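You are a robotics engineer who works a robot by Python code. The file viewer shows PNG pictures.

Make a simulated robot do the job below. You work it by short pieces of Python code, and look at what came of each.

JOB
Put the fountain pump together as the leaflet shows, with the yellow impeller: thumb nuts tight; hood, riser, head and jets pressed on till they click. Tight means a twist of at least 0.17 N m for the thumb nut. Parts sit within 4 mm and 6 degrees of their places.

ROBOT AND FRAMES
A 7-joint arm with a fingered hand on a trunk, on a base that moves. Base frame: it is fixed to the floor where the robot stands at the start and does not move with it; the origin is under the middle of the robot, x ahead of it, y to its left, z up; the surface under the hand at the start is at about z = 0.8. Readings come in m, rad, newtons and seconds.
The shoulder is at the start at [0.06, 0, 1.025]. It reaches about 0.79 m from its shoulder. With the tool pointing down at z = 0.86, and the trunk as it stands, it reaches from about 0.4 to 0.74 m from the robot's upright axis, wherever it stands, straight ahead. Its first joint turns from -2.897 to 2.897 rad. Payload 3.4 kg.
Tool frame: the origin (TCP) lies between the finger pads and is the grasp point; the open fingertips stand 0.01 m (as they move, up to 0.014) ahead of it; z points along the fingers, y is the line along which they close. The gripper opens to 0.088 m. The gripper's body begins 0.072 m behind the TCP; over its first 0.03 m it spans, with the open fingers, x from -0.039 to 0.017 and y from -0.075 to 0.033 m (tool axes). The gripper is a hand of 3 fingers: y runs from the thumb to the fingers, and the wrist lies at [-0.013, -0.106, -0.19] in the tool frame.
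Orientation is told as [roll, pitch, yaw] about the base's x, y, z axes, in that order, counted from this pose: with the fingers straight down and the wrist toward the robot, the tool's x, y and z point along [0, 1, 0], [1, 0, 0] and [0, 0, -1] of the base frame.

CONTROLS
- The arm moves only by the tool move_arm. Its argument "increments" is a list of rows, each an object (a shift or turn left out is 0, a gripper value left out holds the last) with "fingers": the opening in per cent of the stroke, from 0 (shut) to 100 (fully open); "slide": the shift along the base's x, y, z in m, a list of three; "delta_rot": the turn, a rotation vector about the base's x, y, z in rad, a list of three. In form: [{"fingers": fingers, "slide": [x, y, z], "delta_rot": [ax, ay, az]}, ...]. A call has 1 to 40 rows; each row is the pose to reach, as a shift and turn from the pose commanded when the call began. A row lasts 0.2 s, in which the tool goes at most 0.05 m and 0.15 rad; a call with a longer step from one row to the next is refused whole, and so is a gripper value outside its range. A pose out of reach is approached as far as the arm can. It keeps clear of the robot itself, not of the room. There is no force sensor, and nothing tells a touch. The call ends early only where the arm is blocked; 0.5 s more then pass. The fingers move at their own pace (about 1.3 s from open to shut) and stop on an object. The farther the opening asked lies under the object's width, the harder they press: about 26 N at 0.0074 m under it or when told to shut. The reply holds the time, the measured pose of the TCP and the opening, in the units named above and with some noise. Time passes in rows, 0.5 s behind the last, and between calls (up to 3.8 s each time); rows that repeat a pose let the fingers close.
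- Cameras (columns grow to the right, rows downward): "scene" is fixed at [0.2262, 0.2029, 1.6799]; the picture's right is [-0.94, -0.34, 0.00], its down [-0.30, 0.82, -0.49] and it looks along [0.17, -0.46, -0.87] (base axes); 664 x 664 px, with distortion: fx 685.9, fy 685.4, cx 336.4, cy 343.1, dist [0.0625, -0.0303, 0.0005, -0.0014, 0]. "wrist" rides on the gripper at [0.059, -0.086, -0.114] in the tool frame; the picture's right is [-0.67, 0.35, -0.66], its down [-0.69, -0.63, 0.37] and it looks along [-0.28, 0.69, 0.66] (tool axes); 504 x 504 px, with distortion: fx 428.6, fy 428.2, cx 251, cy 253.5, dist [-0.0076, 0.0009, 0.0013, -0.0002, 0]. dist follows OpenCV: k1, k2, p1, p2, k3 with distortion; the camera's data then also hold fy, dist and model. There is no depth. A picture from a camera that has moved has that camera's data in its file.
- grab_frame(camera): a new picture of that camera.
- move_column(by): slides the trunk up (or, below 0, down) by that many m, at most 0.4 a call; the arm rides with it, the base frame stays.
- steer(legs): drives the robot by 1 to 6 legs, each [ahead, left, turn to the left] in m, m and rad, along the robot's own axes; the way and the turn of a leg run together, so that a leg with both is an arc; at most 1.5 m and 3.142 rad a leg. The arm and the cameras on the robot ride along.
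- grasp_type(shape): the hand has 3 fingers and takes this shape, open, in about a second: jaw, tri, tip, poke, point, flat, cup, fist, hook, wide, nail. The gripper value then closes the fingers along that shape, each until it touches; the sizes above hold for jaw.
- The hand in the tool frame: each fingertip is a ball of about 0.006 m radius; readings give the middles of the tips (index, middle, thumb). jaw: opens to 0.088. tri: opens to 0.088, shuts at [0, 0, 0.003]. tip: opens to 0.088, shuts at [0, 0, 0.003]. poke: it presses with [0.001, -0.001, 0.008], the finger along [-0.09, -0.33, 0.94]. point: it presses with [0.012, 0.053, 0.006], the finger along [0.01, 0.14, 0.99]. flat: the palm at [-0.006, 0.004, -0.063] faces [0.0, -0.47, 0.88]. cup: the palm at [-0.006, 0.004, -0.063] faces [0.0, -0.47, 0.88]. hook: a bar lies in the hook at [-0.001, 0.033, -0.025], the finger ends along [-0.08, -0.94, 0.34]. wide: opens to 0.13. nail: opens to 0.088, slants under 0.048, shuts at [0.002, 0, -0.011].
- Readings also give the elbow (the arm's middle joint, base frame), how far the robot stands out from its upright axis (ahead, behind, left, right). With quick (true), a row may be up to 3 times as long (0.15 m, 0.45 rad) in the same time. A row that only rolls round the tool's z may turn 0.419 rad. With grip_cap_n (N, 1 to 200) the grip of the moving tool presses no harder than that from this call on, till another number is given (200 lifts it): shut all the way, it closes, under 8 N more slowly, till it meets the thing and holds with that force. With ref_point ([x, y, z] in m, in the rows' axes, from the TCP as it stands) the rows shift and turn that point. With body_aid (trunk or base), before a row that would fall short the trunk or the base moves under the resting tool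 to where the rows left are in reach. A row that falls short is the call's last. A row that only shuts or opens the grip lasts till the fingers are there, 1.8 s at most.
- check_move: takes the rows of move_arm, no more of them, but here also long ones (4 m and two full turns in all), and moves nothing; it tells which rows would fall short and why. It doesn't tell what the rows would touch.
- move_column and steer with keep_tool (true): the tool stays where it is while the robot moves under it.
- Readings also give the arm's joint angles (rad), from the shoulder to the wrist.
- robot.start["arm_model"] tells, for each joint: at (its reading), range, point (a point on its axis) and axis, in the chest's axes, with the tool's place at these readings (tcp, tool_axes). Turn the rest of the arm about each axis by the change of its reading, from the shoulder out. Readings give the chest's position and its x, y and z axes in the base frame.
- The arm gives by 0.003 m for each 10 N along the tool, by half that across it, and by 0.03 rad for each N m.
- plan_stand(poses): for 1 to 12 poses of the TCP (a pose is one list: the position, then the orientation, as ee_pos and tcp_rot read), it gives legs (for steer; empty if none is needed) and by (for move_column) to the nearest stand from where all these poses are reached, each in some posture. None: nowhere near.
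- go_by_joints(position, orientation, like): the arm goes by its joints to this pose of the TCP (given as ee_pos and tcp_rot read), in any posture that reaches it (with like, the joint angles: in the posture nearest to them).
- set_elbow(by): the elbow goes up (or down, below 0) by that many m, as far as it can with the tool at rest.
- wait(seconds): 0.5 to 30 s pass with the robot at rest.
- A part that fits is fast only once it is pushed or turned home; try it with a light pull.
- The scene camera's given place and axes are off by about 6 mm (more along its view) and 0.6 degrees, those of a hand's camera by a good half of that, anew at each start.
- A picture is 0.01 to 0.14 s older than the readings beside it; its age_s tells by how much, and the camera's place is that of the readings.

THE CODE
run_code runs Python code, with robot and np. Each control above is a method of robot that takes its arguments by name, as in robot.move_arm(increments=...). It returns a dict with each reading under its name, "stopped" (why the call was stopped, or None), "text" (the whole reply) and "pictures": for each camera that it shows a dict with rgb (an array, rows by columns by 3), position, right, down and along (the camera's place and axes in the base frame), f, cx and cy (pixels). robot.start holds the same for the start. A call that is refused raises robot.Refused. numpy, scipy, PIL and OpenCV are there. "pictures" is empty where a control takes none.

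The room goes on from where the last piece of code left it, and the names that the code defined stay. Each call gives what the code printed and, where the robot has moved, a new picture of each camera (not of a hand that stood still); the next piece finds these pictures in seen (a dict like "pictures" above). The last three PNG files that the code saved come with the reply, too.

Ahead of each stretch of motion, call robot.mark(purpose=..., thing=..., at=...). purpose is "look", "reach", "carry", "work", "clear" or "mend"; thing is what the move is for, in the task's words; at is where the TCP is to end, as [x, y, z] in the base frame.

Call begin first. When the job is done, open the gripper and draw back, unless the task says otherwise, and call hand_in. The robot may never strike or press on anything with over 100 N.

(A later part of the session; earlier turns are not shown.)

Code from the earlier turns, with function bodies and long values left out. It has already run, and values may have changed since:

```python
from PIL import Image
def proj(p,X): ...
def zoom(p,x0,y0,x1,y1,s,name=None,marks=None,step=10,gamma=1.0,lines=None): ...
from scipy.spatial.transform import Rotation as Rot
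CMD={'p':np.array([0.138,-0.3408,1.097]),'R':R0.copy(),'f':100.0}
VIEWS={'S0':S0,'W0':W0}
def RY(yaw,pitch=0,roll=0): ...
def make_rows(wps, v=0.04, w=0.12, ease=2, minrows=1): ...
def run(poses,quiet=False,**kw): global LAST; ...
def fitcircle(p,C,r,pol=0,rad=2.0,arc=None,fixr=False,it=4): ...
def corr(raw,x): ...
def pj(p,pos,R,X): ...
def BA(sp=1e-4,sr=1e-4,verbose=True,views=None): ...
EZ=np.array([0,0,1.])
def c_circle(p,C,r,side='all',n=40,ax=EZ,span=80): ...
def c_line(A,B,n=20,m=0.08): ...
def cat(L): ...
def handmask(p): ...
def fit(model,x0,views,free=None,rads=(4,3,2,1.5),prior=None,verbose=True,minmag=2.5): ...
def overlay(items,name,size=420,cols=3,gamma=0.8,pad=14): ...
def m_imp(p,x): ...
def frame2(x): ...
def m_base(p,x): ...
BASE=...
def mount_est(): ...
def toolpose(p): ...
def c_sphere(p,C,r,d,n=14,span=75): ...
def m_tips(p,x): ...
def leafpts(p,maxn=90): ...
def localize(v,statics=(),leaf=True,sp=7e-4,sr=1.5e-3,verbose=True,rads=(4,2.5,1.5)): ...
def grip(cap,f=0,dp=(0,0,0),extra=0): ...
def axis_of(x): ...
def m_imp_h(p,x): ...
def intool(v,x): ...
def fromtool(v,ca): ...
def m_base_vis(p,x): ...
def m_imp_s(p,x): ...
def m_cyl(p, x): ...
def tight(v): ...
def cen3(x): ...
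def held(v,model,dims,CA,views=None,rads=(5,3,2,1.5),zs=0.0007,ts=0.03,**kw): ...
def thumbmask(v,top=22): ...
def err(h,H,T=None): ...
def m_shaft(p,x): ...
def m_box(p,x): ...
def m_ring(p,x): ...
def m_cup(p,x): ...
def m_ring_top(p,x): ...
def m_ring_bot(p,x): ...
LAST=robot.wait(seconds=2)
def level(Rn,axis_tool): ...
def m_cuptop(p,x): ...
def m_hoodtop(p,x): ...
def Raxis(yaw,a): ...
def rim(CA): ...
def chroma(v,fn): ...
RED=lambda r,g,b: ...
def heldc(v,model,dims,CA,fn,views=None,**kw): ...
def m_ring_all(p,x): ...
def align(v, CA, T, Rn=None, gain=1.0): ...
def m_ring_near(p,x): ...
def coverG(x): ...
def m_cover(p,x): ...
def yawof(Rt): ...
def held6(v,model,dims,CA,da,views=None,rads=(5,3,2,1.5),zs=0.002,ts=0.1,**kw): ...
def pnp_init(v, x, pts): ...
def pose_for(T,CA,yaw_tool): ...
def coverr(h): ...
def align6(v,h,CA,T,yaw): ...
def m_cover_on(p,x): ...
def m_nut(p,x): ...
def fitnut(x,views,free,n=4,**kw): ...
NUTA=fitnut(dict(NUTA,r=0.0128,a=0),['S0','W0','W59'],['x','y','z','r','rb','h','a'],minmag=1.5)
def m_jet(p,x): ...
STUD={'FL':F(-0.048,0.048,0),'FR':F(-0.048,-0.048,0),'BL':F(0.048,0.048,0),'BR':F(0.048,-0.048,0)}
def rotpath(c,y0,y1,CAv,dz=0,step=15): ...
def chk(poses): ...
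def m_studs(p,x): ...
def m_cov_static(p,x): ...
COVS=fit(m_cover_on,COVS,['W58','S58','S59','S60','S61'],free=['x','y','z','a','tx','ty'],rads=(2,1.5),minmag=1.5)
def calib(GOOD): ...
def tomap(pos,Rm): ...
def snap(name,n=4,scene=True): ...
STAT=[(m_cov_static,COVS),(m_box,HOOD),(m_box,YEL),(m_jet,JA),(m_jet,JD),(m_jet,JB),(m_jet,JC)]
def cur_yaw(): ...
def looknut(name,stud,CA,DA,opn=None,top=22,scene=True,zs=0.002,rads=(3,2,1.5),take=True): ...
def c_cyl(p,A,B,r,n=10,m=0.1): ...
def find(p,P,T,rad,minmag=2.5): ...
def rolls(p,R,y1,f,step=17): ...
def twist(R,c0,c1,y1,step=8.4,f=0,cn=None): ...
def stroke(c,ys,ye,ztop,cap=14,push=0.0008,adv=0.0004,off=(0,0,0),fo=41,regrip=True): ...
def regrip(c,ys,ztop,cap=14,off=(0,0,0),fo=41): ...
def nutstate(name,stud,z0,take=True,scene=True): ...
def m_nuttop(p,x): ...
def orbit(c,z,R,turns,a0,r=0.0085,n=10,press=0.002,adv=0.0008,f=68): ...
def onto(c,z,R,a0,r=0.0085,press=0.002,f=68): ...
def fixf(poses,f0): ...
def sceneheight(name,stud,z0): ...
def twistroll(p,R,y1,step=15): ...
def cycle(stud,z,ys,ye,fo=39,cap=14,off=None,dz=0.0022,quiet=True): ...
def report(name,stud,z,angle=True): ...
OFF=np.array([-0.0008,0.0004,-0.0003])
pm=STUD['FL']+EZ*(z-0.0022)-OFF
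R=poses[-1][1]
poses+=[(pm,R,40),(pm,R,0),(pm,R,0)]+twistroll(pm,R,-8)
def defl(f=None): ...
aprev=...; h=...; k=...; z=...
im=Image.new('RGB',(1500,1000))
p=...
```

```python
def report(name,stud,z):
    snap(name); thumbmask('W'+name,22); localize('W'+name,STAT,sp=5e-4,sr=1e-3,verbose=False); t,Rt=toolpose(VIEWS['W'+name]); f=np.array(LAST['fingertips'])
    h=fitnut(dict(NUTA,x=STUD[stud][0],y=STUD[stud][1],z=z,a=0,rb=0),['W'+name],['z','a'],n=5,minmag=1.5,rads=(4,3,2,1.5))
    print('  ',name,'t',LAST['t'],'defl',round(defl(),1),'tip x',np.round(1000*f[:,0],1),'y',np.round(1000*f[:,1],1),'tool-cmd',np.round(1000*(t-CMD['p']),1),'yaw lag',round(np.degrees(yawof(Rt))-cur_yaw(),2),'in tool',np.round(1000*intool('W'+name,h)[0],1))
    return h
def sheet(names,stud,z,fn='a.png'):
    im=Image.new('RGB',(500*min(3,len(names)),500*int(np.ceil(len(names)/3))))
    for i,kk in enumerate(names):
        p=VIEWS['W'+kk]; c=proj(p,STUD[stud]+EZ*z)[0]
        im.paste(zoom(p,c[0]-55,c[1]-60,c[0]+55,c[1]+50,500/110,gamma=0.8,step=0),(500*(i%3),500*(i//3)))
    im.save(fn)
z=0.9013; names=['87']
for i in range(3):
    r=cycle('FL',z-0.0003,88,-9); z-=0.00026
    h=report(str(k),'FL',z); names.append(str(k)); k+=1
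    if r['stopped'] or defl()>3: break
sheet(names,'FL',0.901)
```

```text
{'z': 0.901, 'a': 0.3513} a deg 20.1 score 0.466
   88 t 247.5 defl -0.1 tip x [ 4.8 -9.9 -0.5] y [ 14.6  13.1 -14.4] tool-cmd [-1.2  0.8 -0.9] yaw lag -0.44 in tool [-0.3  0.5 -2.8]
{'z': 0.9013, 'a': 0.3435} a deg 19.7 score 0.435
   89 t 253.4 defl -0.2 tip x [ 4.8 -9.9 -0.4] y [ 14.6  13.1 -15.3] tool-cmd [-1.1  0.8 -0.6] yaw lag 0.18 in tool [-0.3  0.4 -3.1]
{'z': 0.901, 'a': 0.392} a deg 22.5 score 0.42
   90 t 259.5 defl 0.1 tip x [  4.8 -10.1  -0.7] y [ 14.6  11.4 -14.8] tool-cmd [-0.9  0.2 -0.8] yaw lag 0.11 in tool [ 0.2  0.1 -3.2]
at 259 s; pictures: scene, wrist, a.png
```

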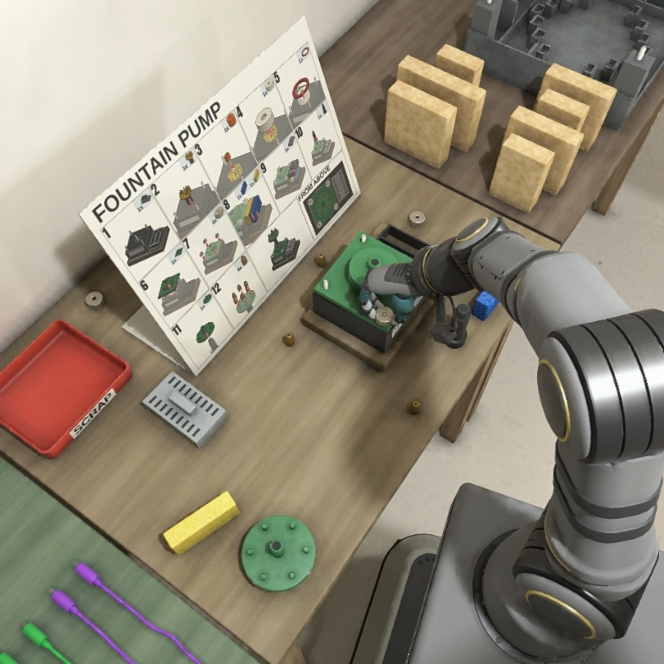

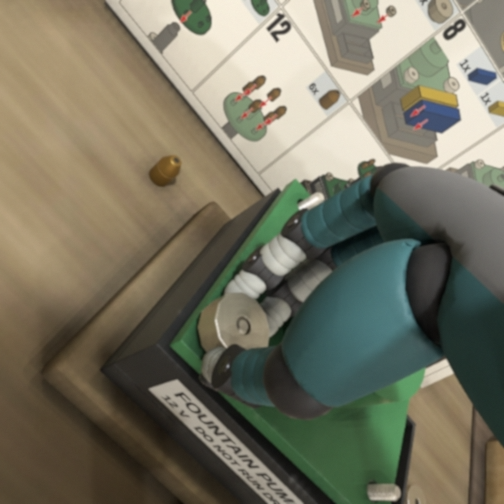

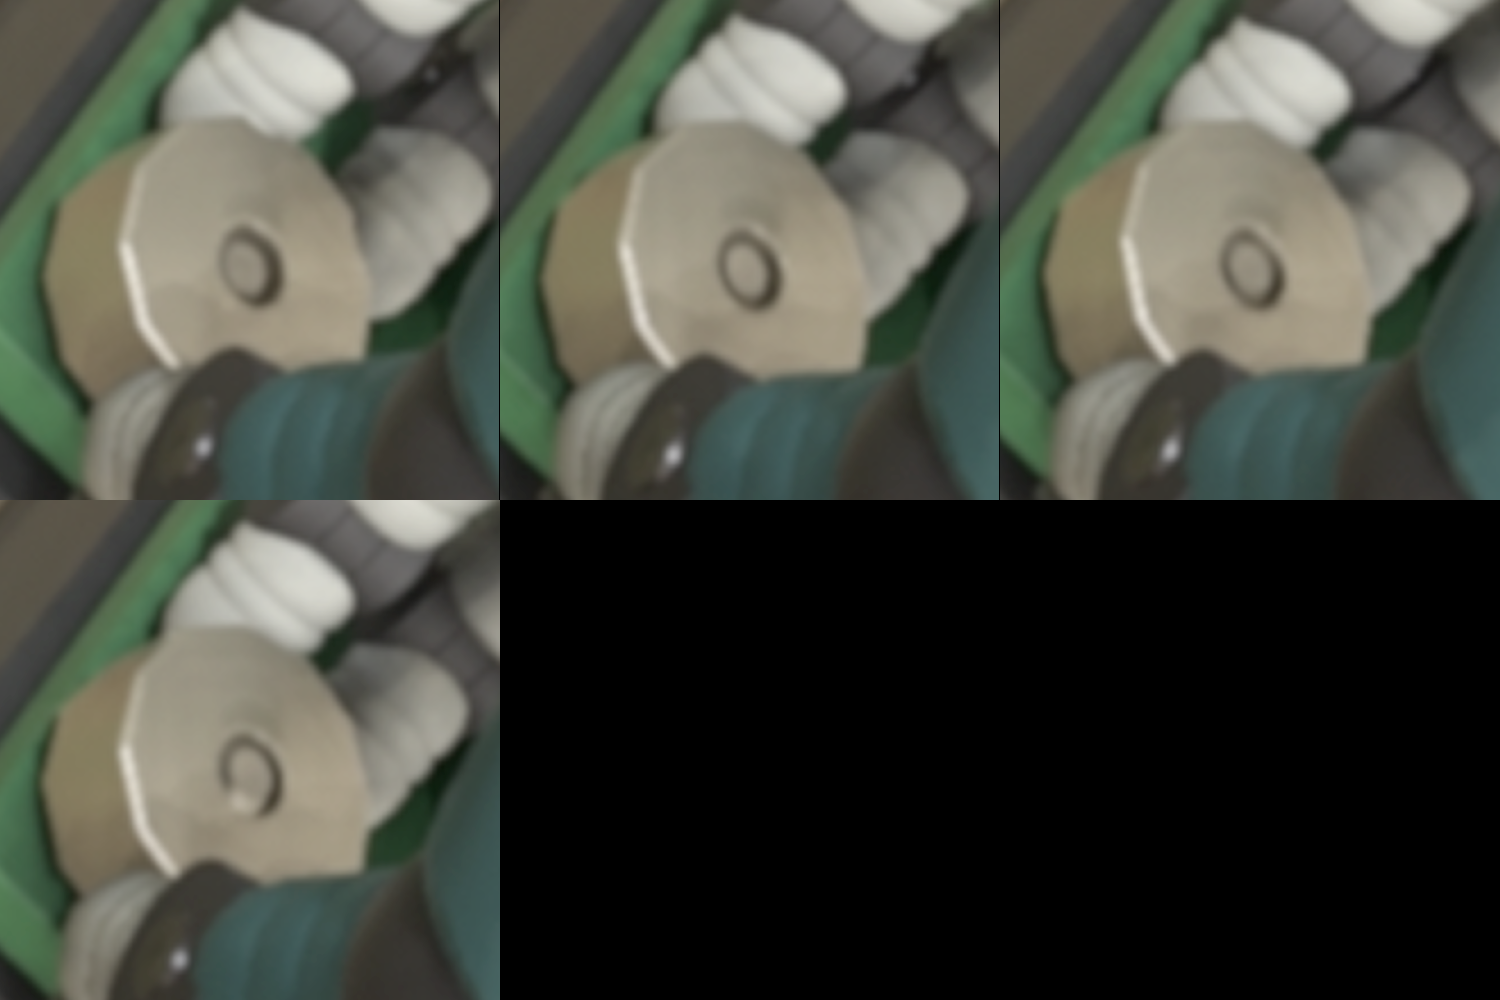

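```python
sheet(['82','84','86','88','89','90'],'FL',0.9005,'a.png')
Image.fromarray(VIEWS['W90']['rgb']).resize((1008,1008),Image.BICUBIC).save('b.png')
Image.fromarray(VIEWS['S90']['rgb']).resize((1000,1000),Image.BICUBIC).save('c.png')
```

```text
at 259 s; pictures: a.png, b.png, c.png
```

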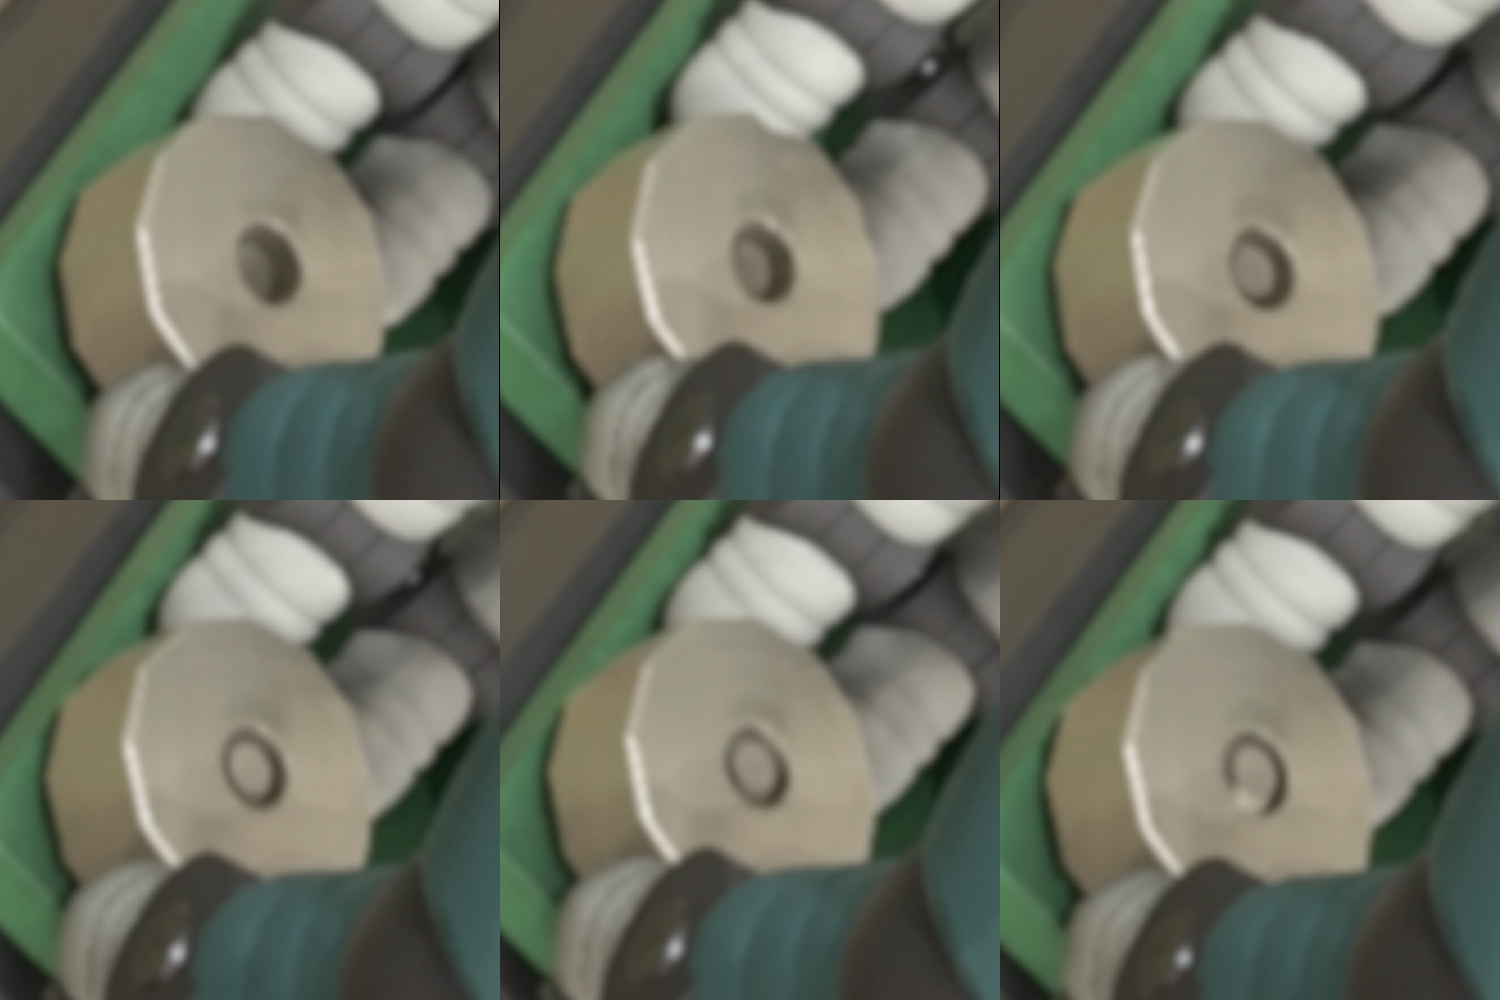

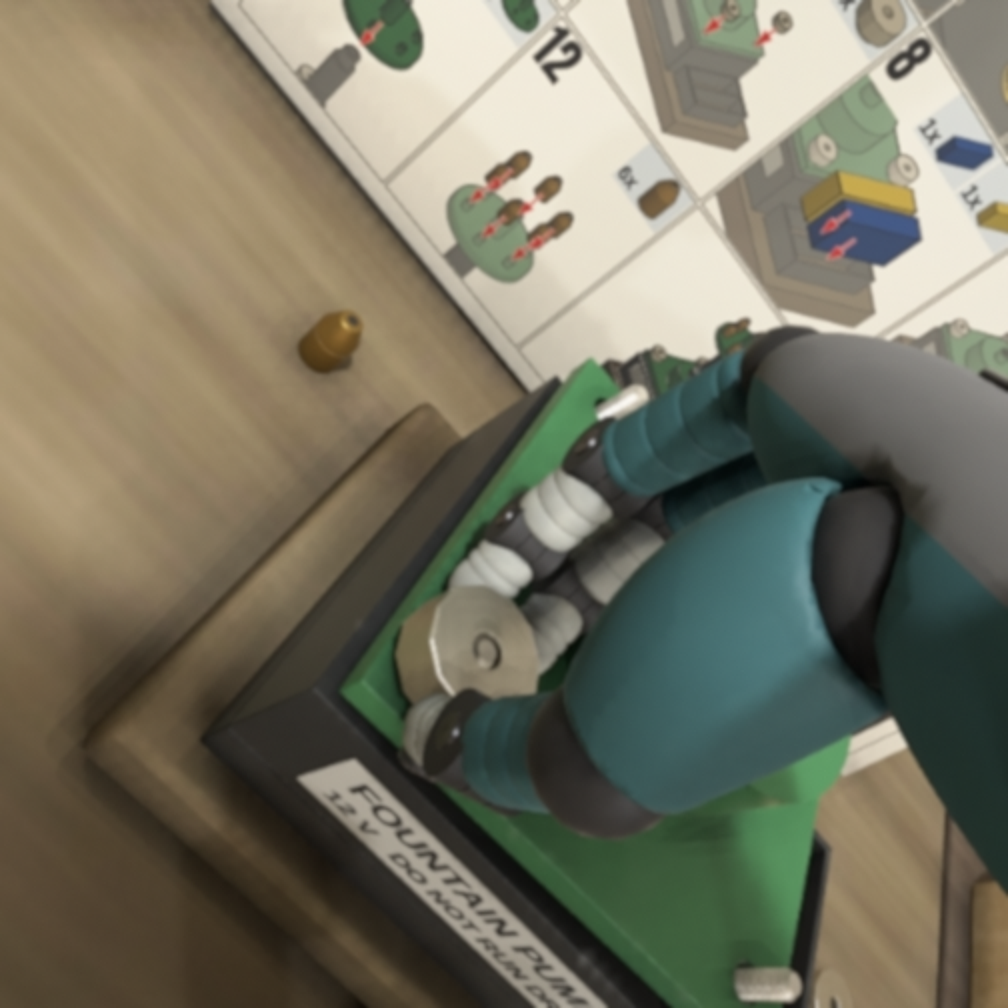

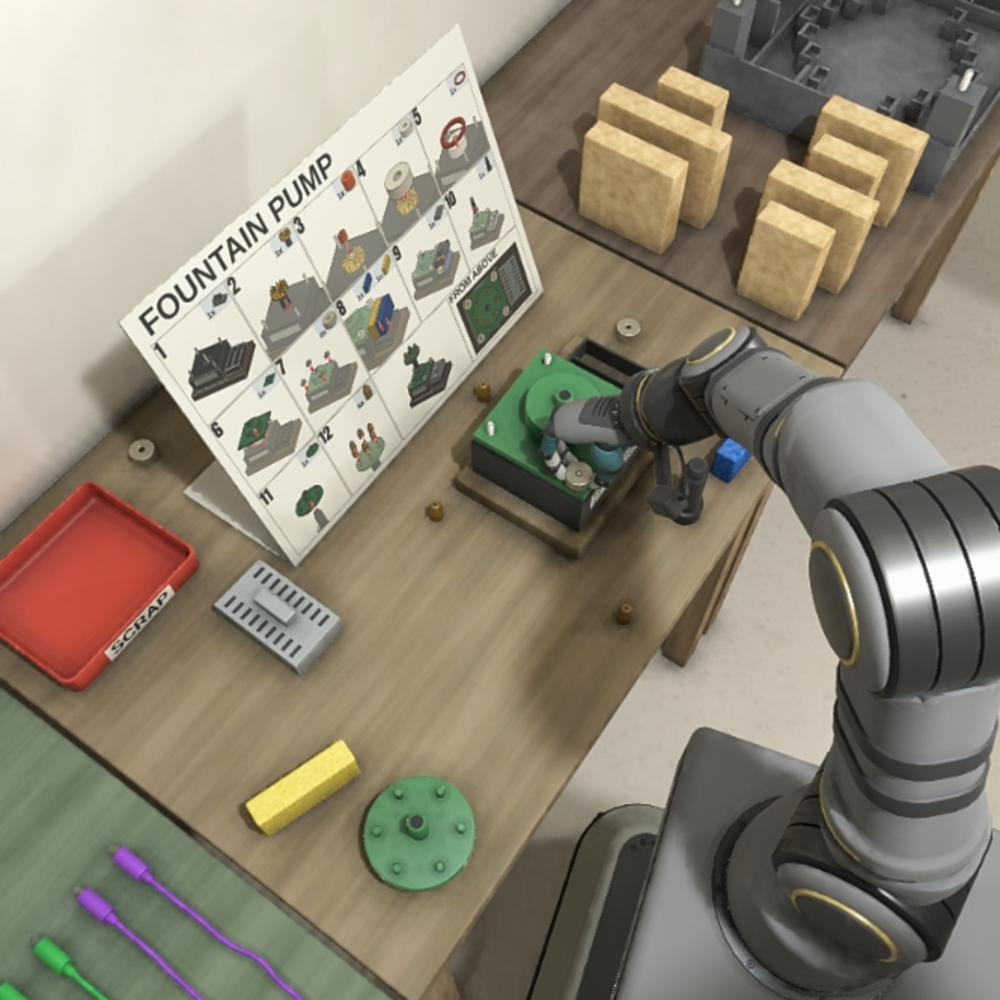

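```python
robot.mark(purpose='work',thing='thumb nut (front left)',at=[0.334,-0.271,0.898])
for i in range(2):
    cycle('FL',0.9005,88,-9); h=report(str(k),'FL',0.9005); k+=1
    if abs(defl())>3.5: break
sheet([str(j) for j in range(k-6,k)],'FL',0.9005,'a.png')
```

```text
{'z': 0.9011, 'a': 0.3356} a deg 19.2 score 0.385
   91 t 265.8 defl 0.5 tip x [ 4.5 -8.9 -0.7] y [ 13.5  12.8 -14.8] tool-cmd [-0.7  0.5 -0.2] yaw lag 0.03 in tool [-0.1 -0.1 -2.6]
{'z': 0.9009, 'a': -0.1224} a deg 23.0 score 0.38
   92 t 271.9 defl 0.0 tip x [ 5.2 -8.5  0.3] y [ 15.5  12.5 -14.9] tool-cmd [-1.4 -0.7 -0.6] yaw lag 0.2 in tool [ 1.2  0.4 -2.9]
at 272 s; pictures: scene, wrist, a.png
```

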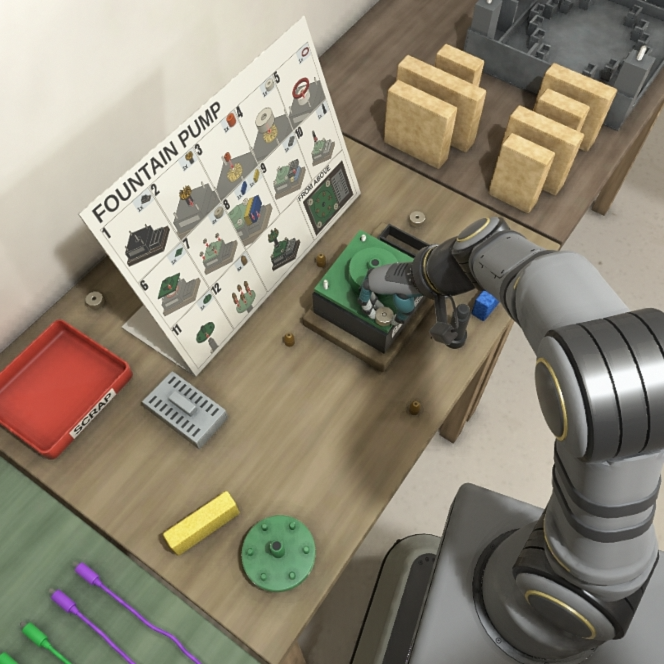

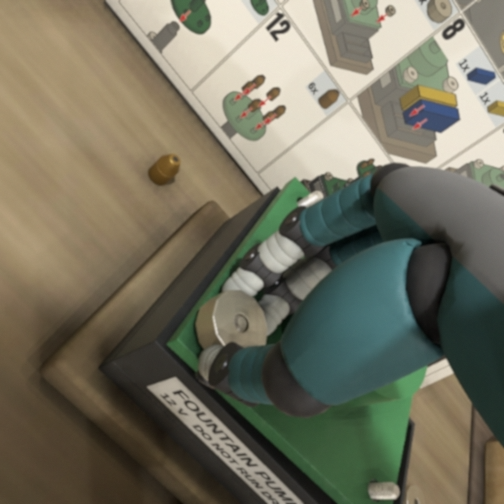

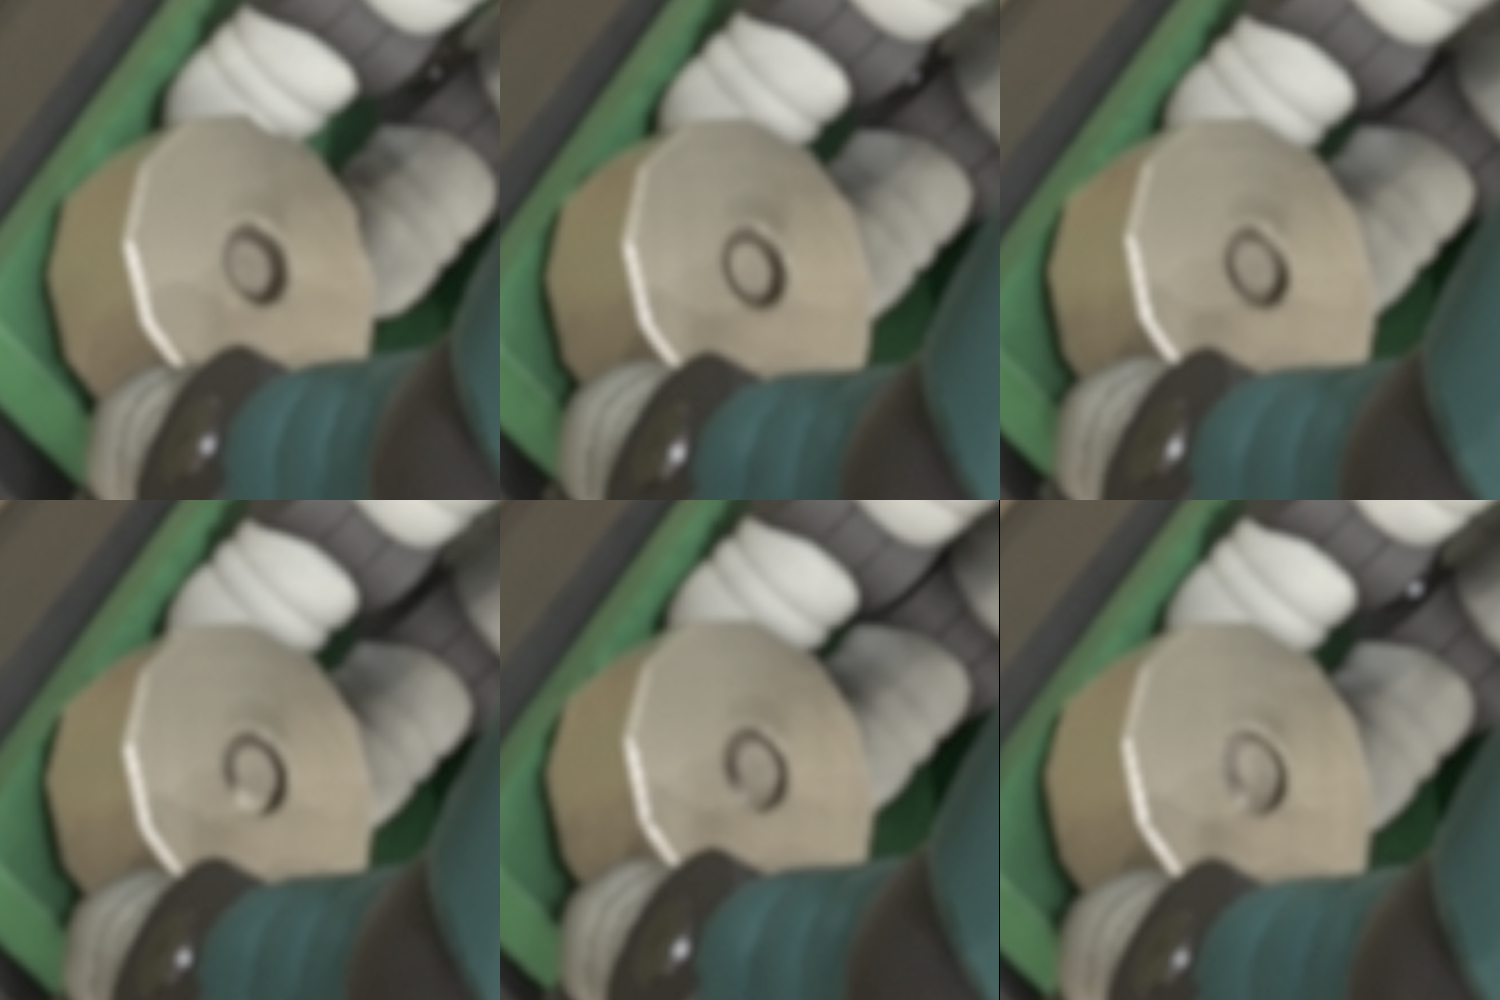

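```python
cycle('FL',0.9005,88,6); h1=report(str(k),'FL',0.9005); k+=1
run(twistroll(CMD['p'],CMD['R'],-9),quiet=True); h2=report(str(k),'FL',0.9005); k+=1
overlay([('W%d'%(k-2),m_nut,h1),('W%d'%(k-1),m_nut,h2)],'a.png',size=600)
sheet([str(j) for j in range(k-3,k)],'FL',0.9005,'b.png')
```

```text
{'z': 0.9007, 'a': 0.048} a deg 2.7 score 0.421
   93 t 277.8 defl 0.5 tip x [ 4.  -8.5 -0.8] y [ 13.2  12.5 -14.5] tool-cmd [-0.1 -0.4 -0.5] yaw lag -0.17 in tool [ 0.8 -0.6 -2.6]
{'z': 0.9006, 'a': 0.3644} a deg 20.9 score 0.332
   94 t 278.9 defl -0.3 tip x [ 4.  -8.5  0. ] y [ 13.2  12.5 -16.1] tool-cmd [-0.3 -0.2  0.2] yaw lag 0.28 in tool [ 0.5 -0.6 -1.8]
at 279 s; pictures: scene, wrist, a.png, b.png
```

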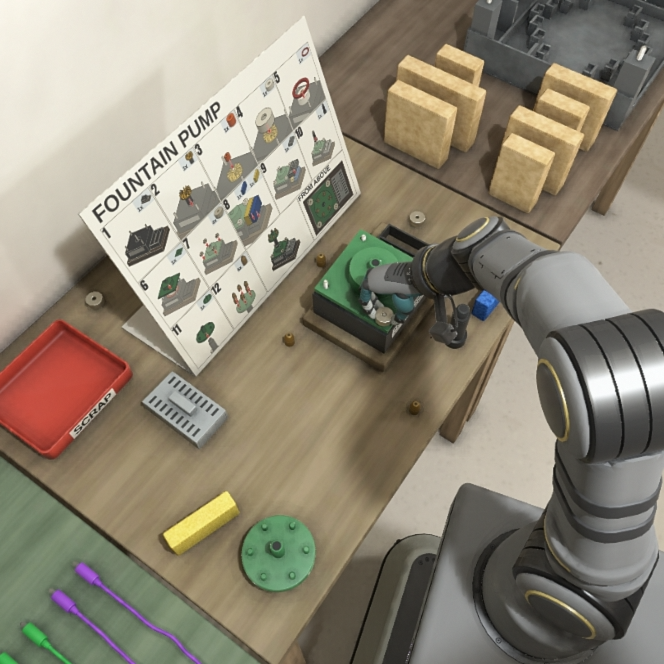

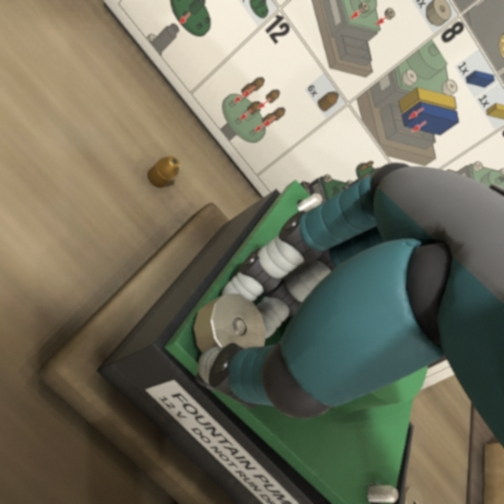

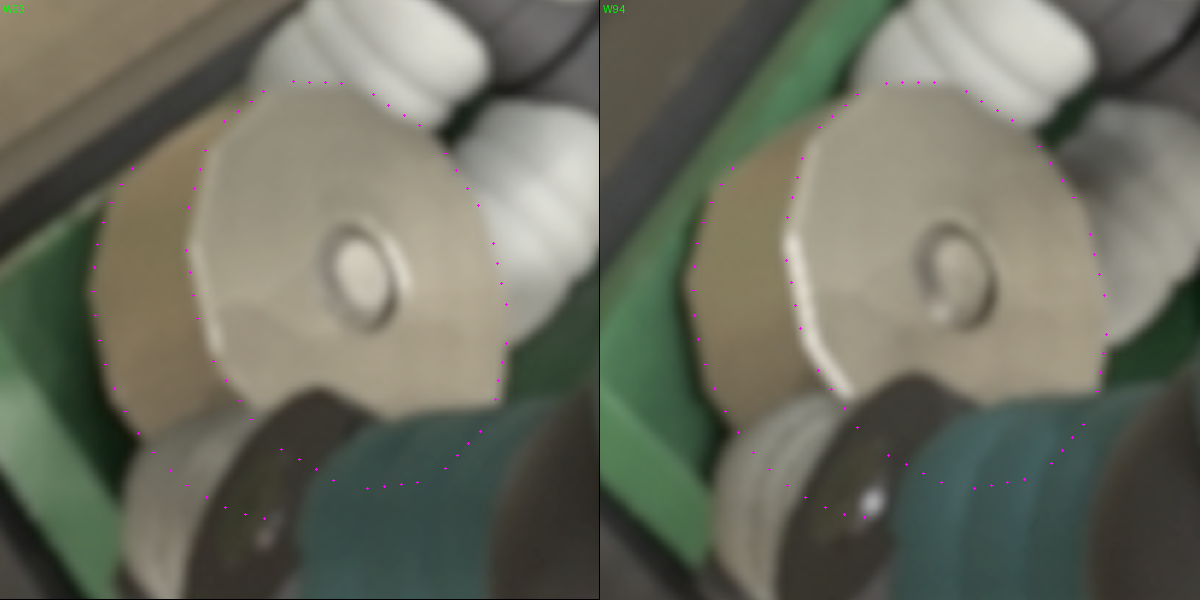

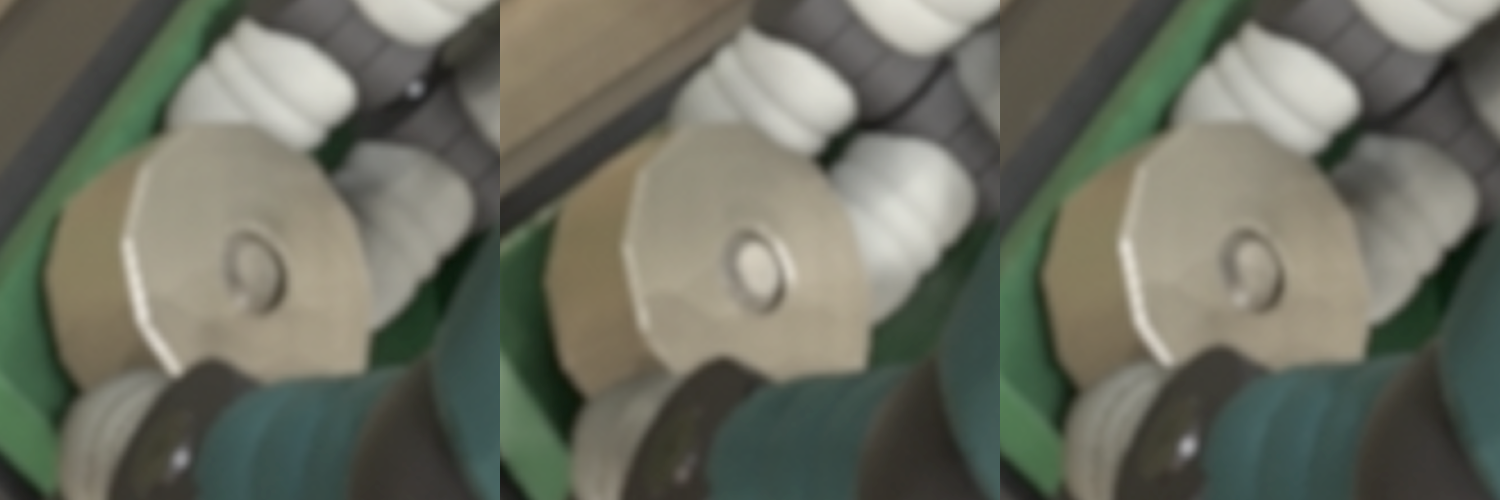

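```python
for i in range(3):
    cycle('FL',0.9003,88,-9); h=report(str(k),'FL',0.9003); k+=1
    if abs(defl())>3.0: break
sheet([str(j) for j in range(k-3,k)],'FL',0.9005,'a.png')
```

```text
{'z': 0.9003, 'a': -0.0942} a deg 24.6 score 0.328
   95 t 284.8 defl -0.6 tip x [ 4.  -8.5  0.3] y [ 13.2  12.5 -15. ] tool-cmd [-1.  -0.7 -0.2] yaw lag -0.28 in tool [ 1.1  0.  -2.1]
{'z': 0.8996, 'a': 0.1637} a deg 9.4 score 0.542
   96 t 291.1 defl 0.8 tip x [ 5.9 -9.1 -0.4] y [ 13.4  12.4 -15.6] tool-cmd [-0.   1.7 -0.3] yaw lag -0.07 in tool [-1.4 -0.6 -1.5]
{'z': 0.9002, 'a': 0.3429} a deg 19.6 score 0.451
   97 t 297.0 defl 1.0 tip x [ 6.3 -9.1 -0.4] y [ 16.2  12.4 -14.2] tool-cmd [-1.6 -0.8  0.1] yaw lag -0.15 in tool [ 1.3  0.6 -1.7]
at 297 s; pictures: scene, wrist, a.png
```

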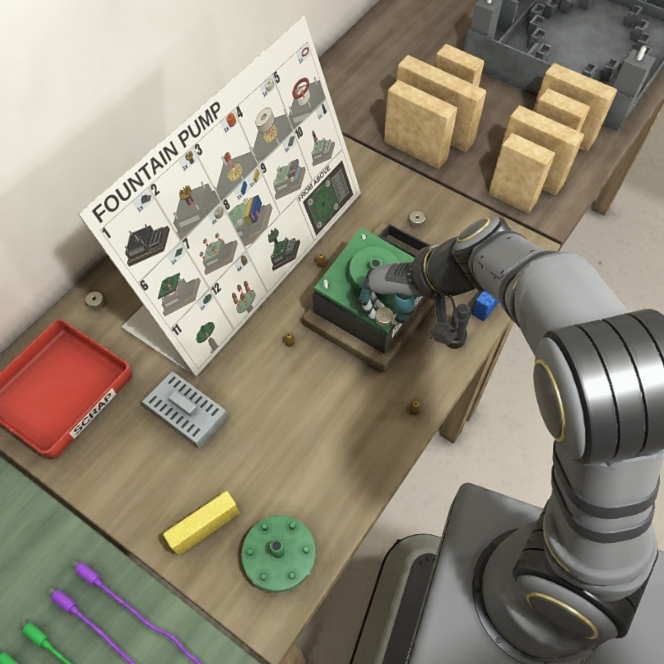

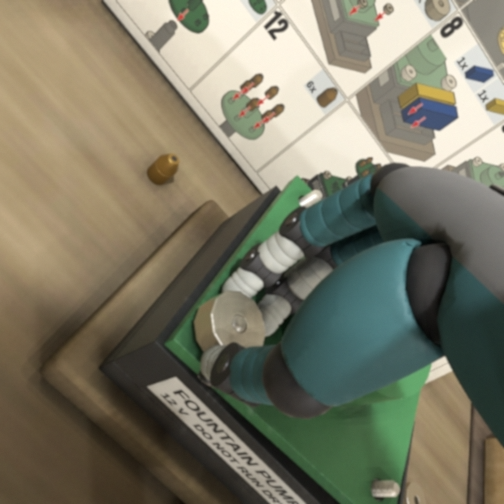

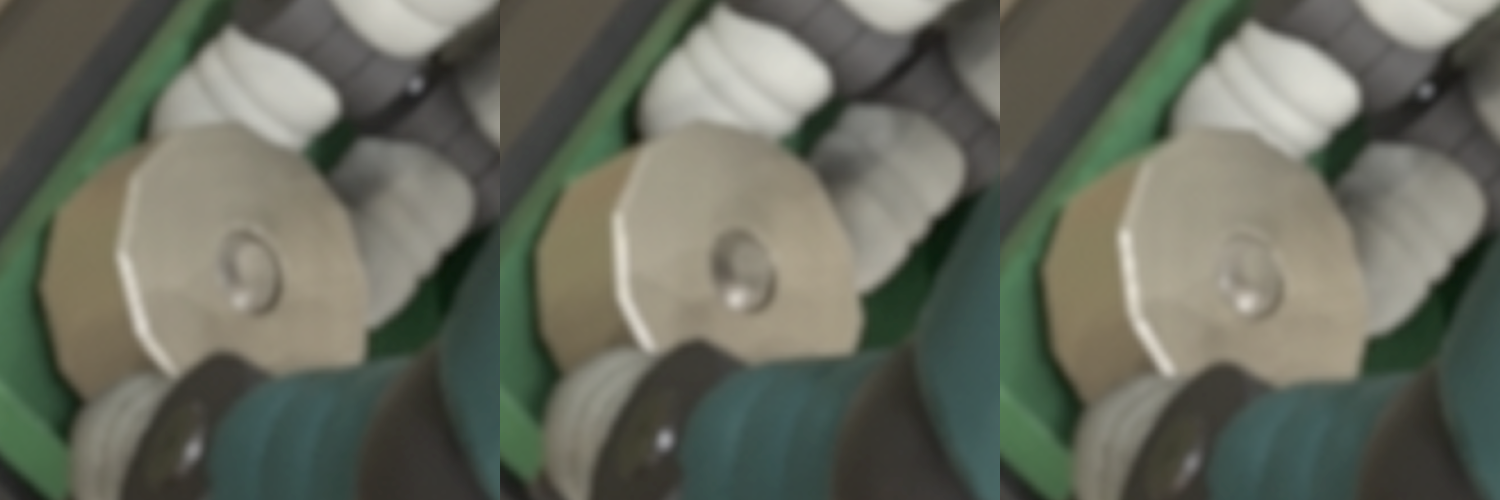

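```python
p=VIEWS['W97']
im=Image.new('RGB',(1500,1000))
im.paste(zoom(p,370,30,490,150,6,step=0),(0,0))
im.paste(zoom(p,150,240,310,400,4.5,step=0,gamma=0.7),(750,0))
im.save('a.png')
print(COVS)
print([ (v) for v in VIEWS if v.startswith('W')])
```

```text
{'x': np.float64(0.37077047245678985), 'y': np.float64(-0.3304114999614981), 'z': np.float64(0.8877312271642943), 'a': np.float64(-0.24335079428523543), 'hp': np.float64(0.05988955919356225), 's': np.float64(0.04798624337263288), 'rh': np.float64(0.0038373605189994074), 'hd': np.float64(0.026522839101833166), 'rd': np.float64(0.03437525722947927), 'hn': np.float64(0.040788373333508515), 'rn0': np.float64(0.00532575312480894), 'tx': np.float64(0.0007907012797236507), 'ty': np.float64(0.004031321132246172)}
['W0', 'W1', 'W2', 'W3', 'W4', 'W5', 'W6', 'W7', 'W8', 'W9', 'W10', 'W11', 'W12', 'W13', 'W14', 'W15', 'W16', 'W17', 'W18', 'W19', 'W20', 'W21', 'W22', 'W23', 'W24', 'W25', 'W26', 'W27', 'W28', 'W29', 'W30', 'W31', 'W32', 'W33', 'W34', 'W35', 'W36', 'W37', 'W38', 'W39', 'W40', 'W41', 'W42', 'W43', 'W44', 'W45', 'W46', 'W47', 'W48', 'W49', 'W50', 'W51', 'W52', 'W53', 'W54', 'W55', 'W56', 'W57', 'W58', 'W59', 'W60', 'W61', 'W62', 'W63', 'W64', 'W65', 'W66', 'W67', 'W68', 'W69', 'W70', 'W71', 'W72', 'W73', 'W74', 'W75', 'W76', 'W77', 'W78', 'W79', 'W80', 'W81', 'W82', 'W83', 'W84', 'W85', 'W86', 'W87', 'W88', 'W89', 'W90', 'W91', 'W92', 'W93', 'W94', 'W95', 'W96', 'W97']
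at 297 s; pictures: a.png
```

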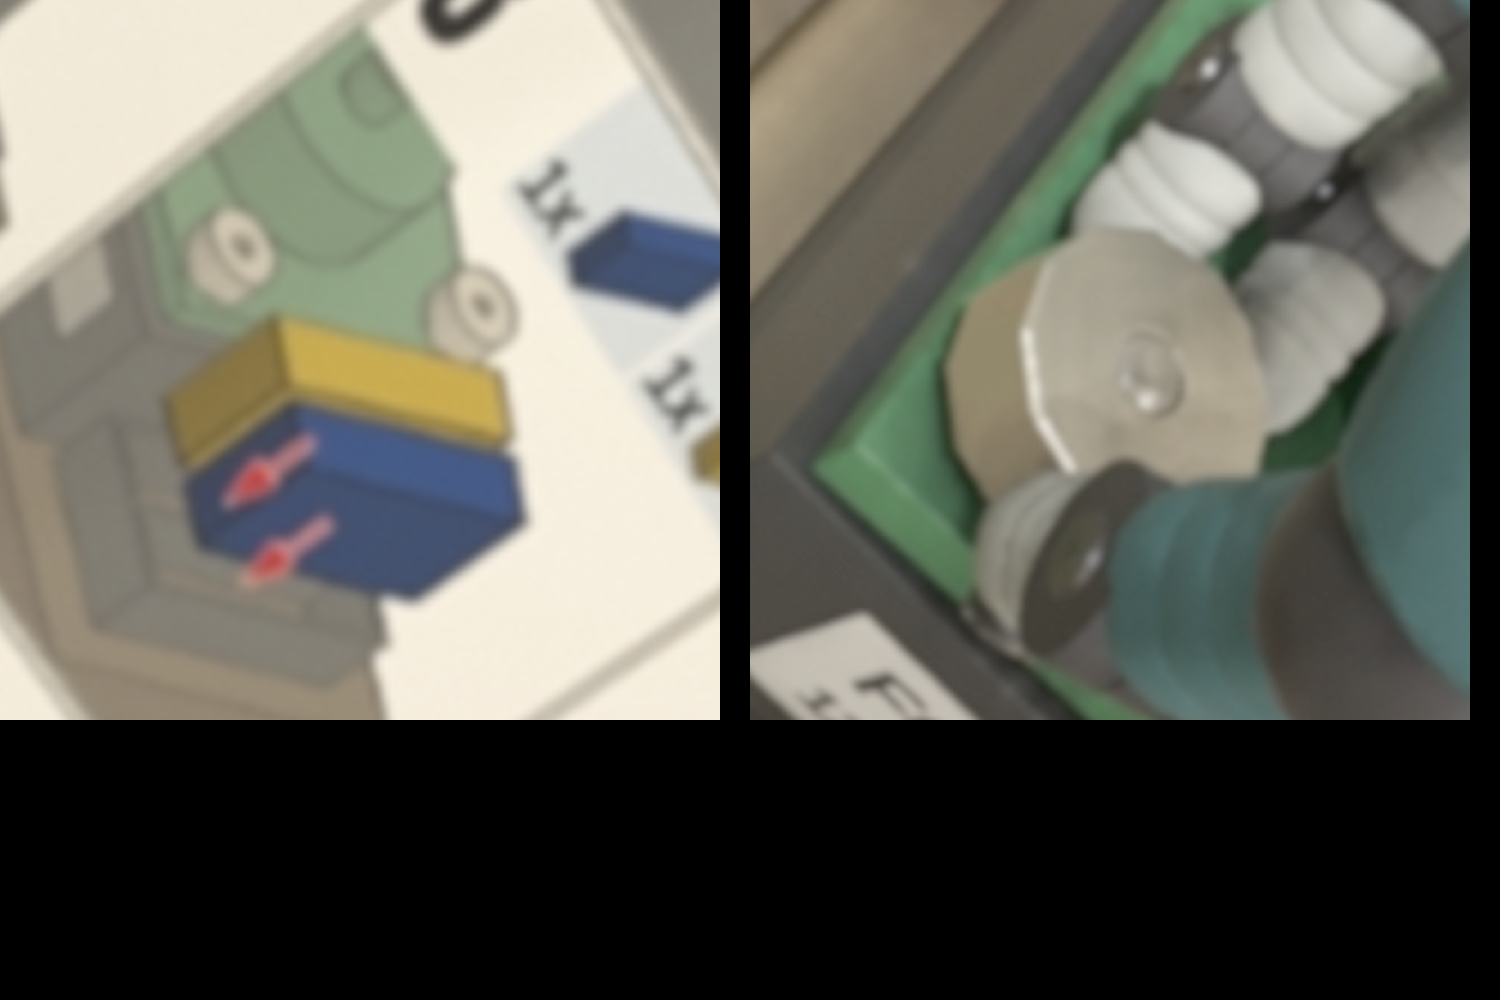

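```python
G,a=coverG(COVS); hp=COVS['hp']
cn=G(-hp,hp,0)
im=Image.new('RGB',(1500,1000))
names=['72','78','84','90','95','97']
for i,kk in enumerate(names):
    p=VIEWS['W'+kk]; c=proj(p,cn)[0]
    print(kk,np.round(c,1),np.round(np.degrees(yawof(p['cmd']['R'])),1))
    L=[proj(p,np.array([G(-hp,hp-0.03,0),cn,G(-hp+0.03,hp,0)]))]
    im.paste(zoom(p,c[0]-35,c[1]-35,c[0]+35,c[1]+35,500/70,gamma=0.7,step=0,marks=[c]),(500*(i%3),500*(i//3)))
im.save('a.png')
```

```text
72 [177.4 332.2] -2.0
78 [175.3 334.7] -8.0
84 [178.5 336.7] -10.0
90 [181.9 333. ] -9.0
95 [179.4 332. ] -9.0
97 [179.1 330.4] -9.0
at 297 s; pictures: a.png
```

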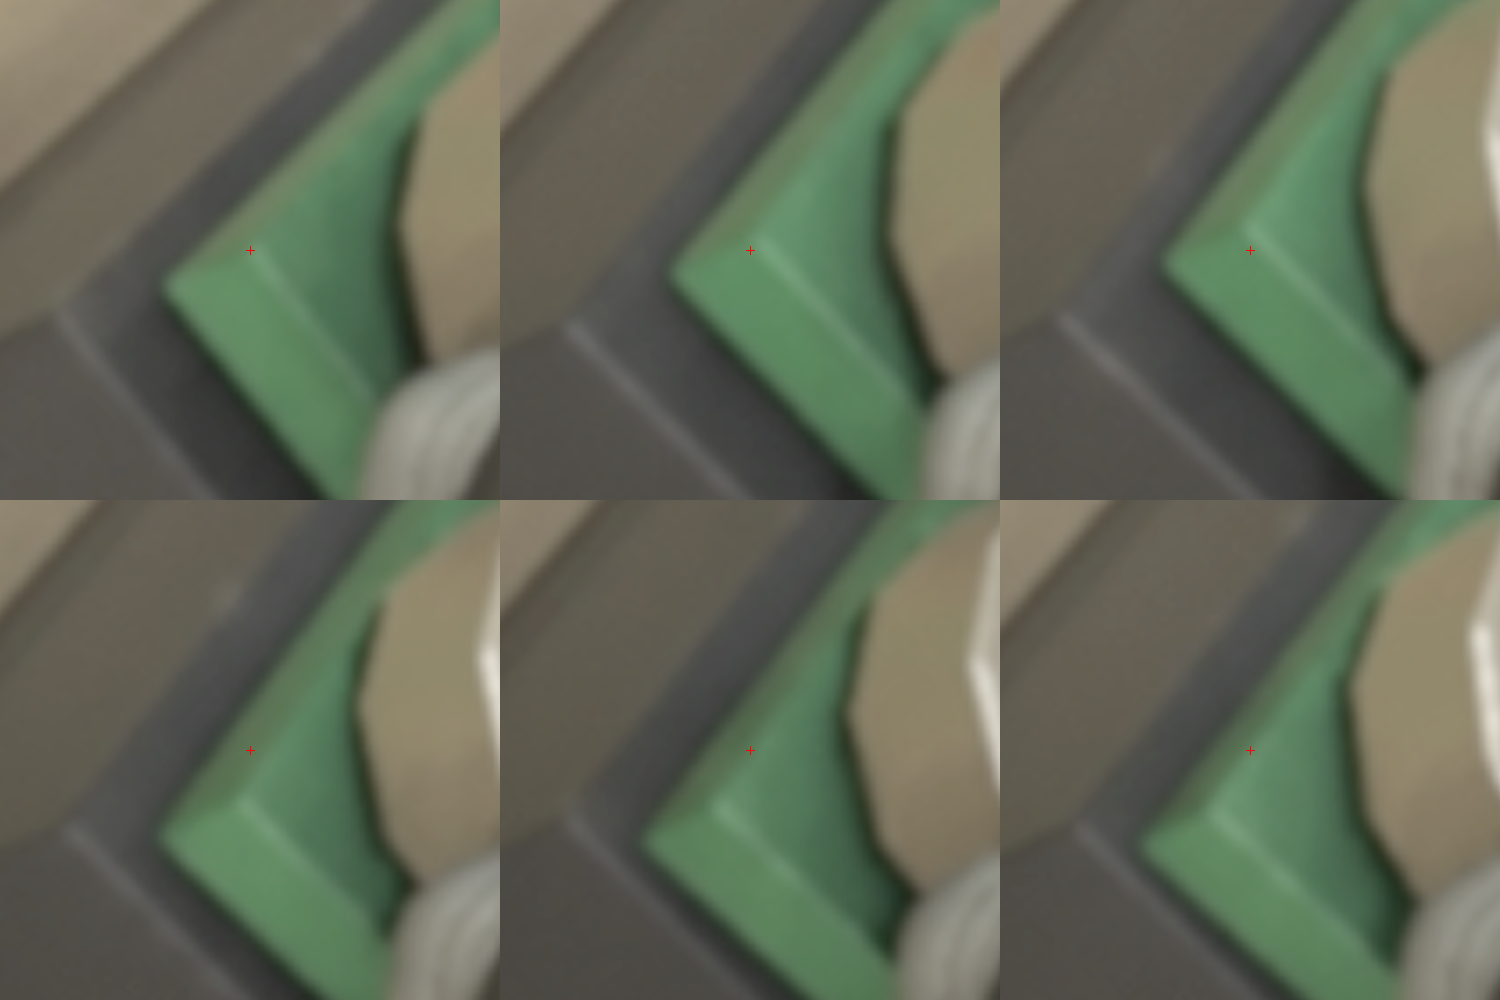

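```python
def m_house(p,x):
    F=frame2(x); h=x['h']; z=x['z']; cs=[(h,h),(h,-h),(-h,-h),(-h,h)]; L=[]; cam=p['position']; O=F(0,0,z)
    for i in range(4):
        A,B=F(*cs[i],z),F(*cs[(i+1)%4],z); n=(A+B)/2-O; n/=np.linalg.norm(n)
        if (cam-(A+B)/2)@n>0.0: L.append(c_line(A,B,24,0.03))
    return L
def m_cov2(p,x):
    G,a=coverG(x); h=x['hp']; cs=[(h,h),(h,-h),(-h,-h),(-h,h)]; L=[]; cam=p['position']; O=G(0,0,0)
    for i in range(4):
        A,B=G(*cs[i],0),G(*cs[(i+1)%4],0); n=(A+B)/2-O; n/=np.linalg.norm(n)
        if (cam-(A+B)/2)@n>0.0: L.append(c_line(G(*cs[i],-x['th']),G(*cs[(i+1)%4],-x['th']),40,0.02))
        if (cam-(A+B)/2)@n<0.0 or p['rgb'].shape[0]==504: L.append(c_line(A,B,40,0.02))
    return L+[c_circle(p,G(0,0,x['hd']),x['rd'],ax=a,n=60),c_circle(p,G(0,0,x['hn']),x['rn0'],ax=a,n=20)]
STAT0=STAT[1:]+[(m_house,BASE)]
res={}
for kk in ['72','78','84','86','88','90','92','94','95','96','97']:
    localize('W'+kk,STAT0,sp=5e-4,sr=1e-3,verbose=False)
    x=fit(m_cov2,dict(COVS,th=0.006),['W'+kk,'S'+kk],free=['x','y','z','a','tx','ty'],rads=(7,5,3,2,1.5),verbose=False); res[kk]=x
    G,a=coverG(x); s=x['s']
    print(kk,'c',np.round(1000*(cen3(x)-cen3(COVS)),1),'yaw',round(np.degrees(x['a']-COVS['a']),2),'tilt',np.round(np.degrees([x['tx'],x['ty']]),2),'corner z FL,FR,BL,BR',[round(G(u*s,v*s,0)[2],4) for u,v in[(-1,1),(-1,-1),(1,1),(1,-1)]])
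overlay([('W97',m_cov2,res['97']),('S97',m_cov2,res['97'])],'a.png',size=750)
```

```text
72 c [-0.2  0.5 -0.1] yaw 0.21 tilt [-0.54  0.89] corner z FL,FR,BL,BR [np.float64(0.8863), np.float64(0.8876), np.float64(0.8876), np.float64(0.8888)]
78 c [-0.5  0.2  0. ] yaw -0.51 tilt [-0.59  0.82] corner z FL,FR,BL,BR [np.float64(0.8865), np.float64(0.8876), np.float64(0.8878), np.float64(0.8889)]
84 c [-0.6  0.4  0. ] yaw -0.59 tilt [-0.6   0.86] corner z FL,FR,BL,BR [np.float64(0.8865), np.float64(0.8877), np.float64(0.8879), np.float64(0.889)]
86 c [-0.5  0.2 -0. ] yaw -0.54 tilt [-0.56  0.88] corner z FL,FR,BL,BR [np.float64(0.8865), np.float64(0.8877), np.float64(0.8877), np.float64(0.8889)]
88 c [-0.4  0.6  0.3] yaw 1.07 tilt [-0.86  1.39] corner z FL,FR,BL,BR [np.float64(0.8861), np.float64(0.888), np.float64(0.888), np.float64(0.8899)]
90 c [-0.7  0.5  0.8] yaw 1.44 tilt [-1.91  2.34] corner z FL,FR,BL,BR [np.float64(0.885), np.float64(0.8882), np.float64(0.889), np.float64(0.8921)]
92 c [-1.   0.8  2.2] yaw 1.52 tilt [-2.34  3.67] corner z FL,FR,BL,BR [np.float64(0.8847), np.float64(0.8899), np.float64(0.8899), np.float64(0.895)]
94 c [-1.3  0.8  2.6] yaw 1.21 tilt [-2.79  4.14] corner z FL,FR,BL,BR [np.float64(0.8845), np.float64(0.8902), np.float64(0.8905), np.float64(0.8962)]
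95 c [-1.3  0.6  2.9] yaw 1.06 tilt [-3.09  4.76] corner z FL,FR,BL,BR [np.float64(0.884), np.float64(0.8905), np.float64(0.8907), np.float64(0.8973)]
96 c [-1.5  0.8  3.5] yaw 0.99 tilt [-3.6   5.33] corner z FL,FR,BL,BR [np.float64(0.8837), np.float64(0.891), np.float64(0.8915), np.float64(0.8988)]
97 c [-1.6  0.9  4.1] yaw 0.91 tilt [-3.69  5.86] corner z FL,FR,BL,BR [np.float64(0.8837), np.float64(0.8918), np.float64(0.8919), np.float64(0.9)]
at 297 s; pictures: a.png
```

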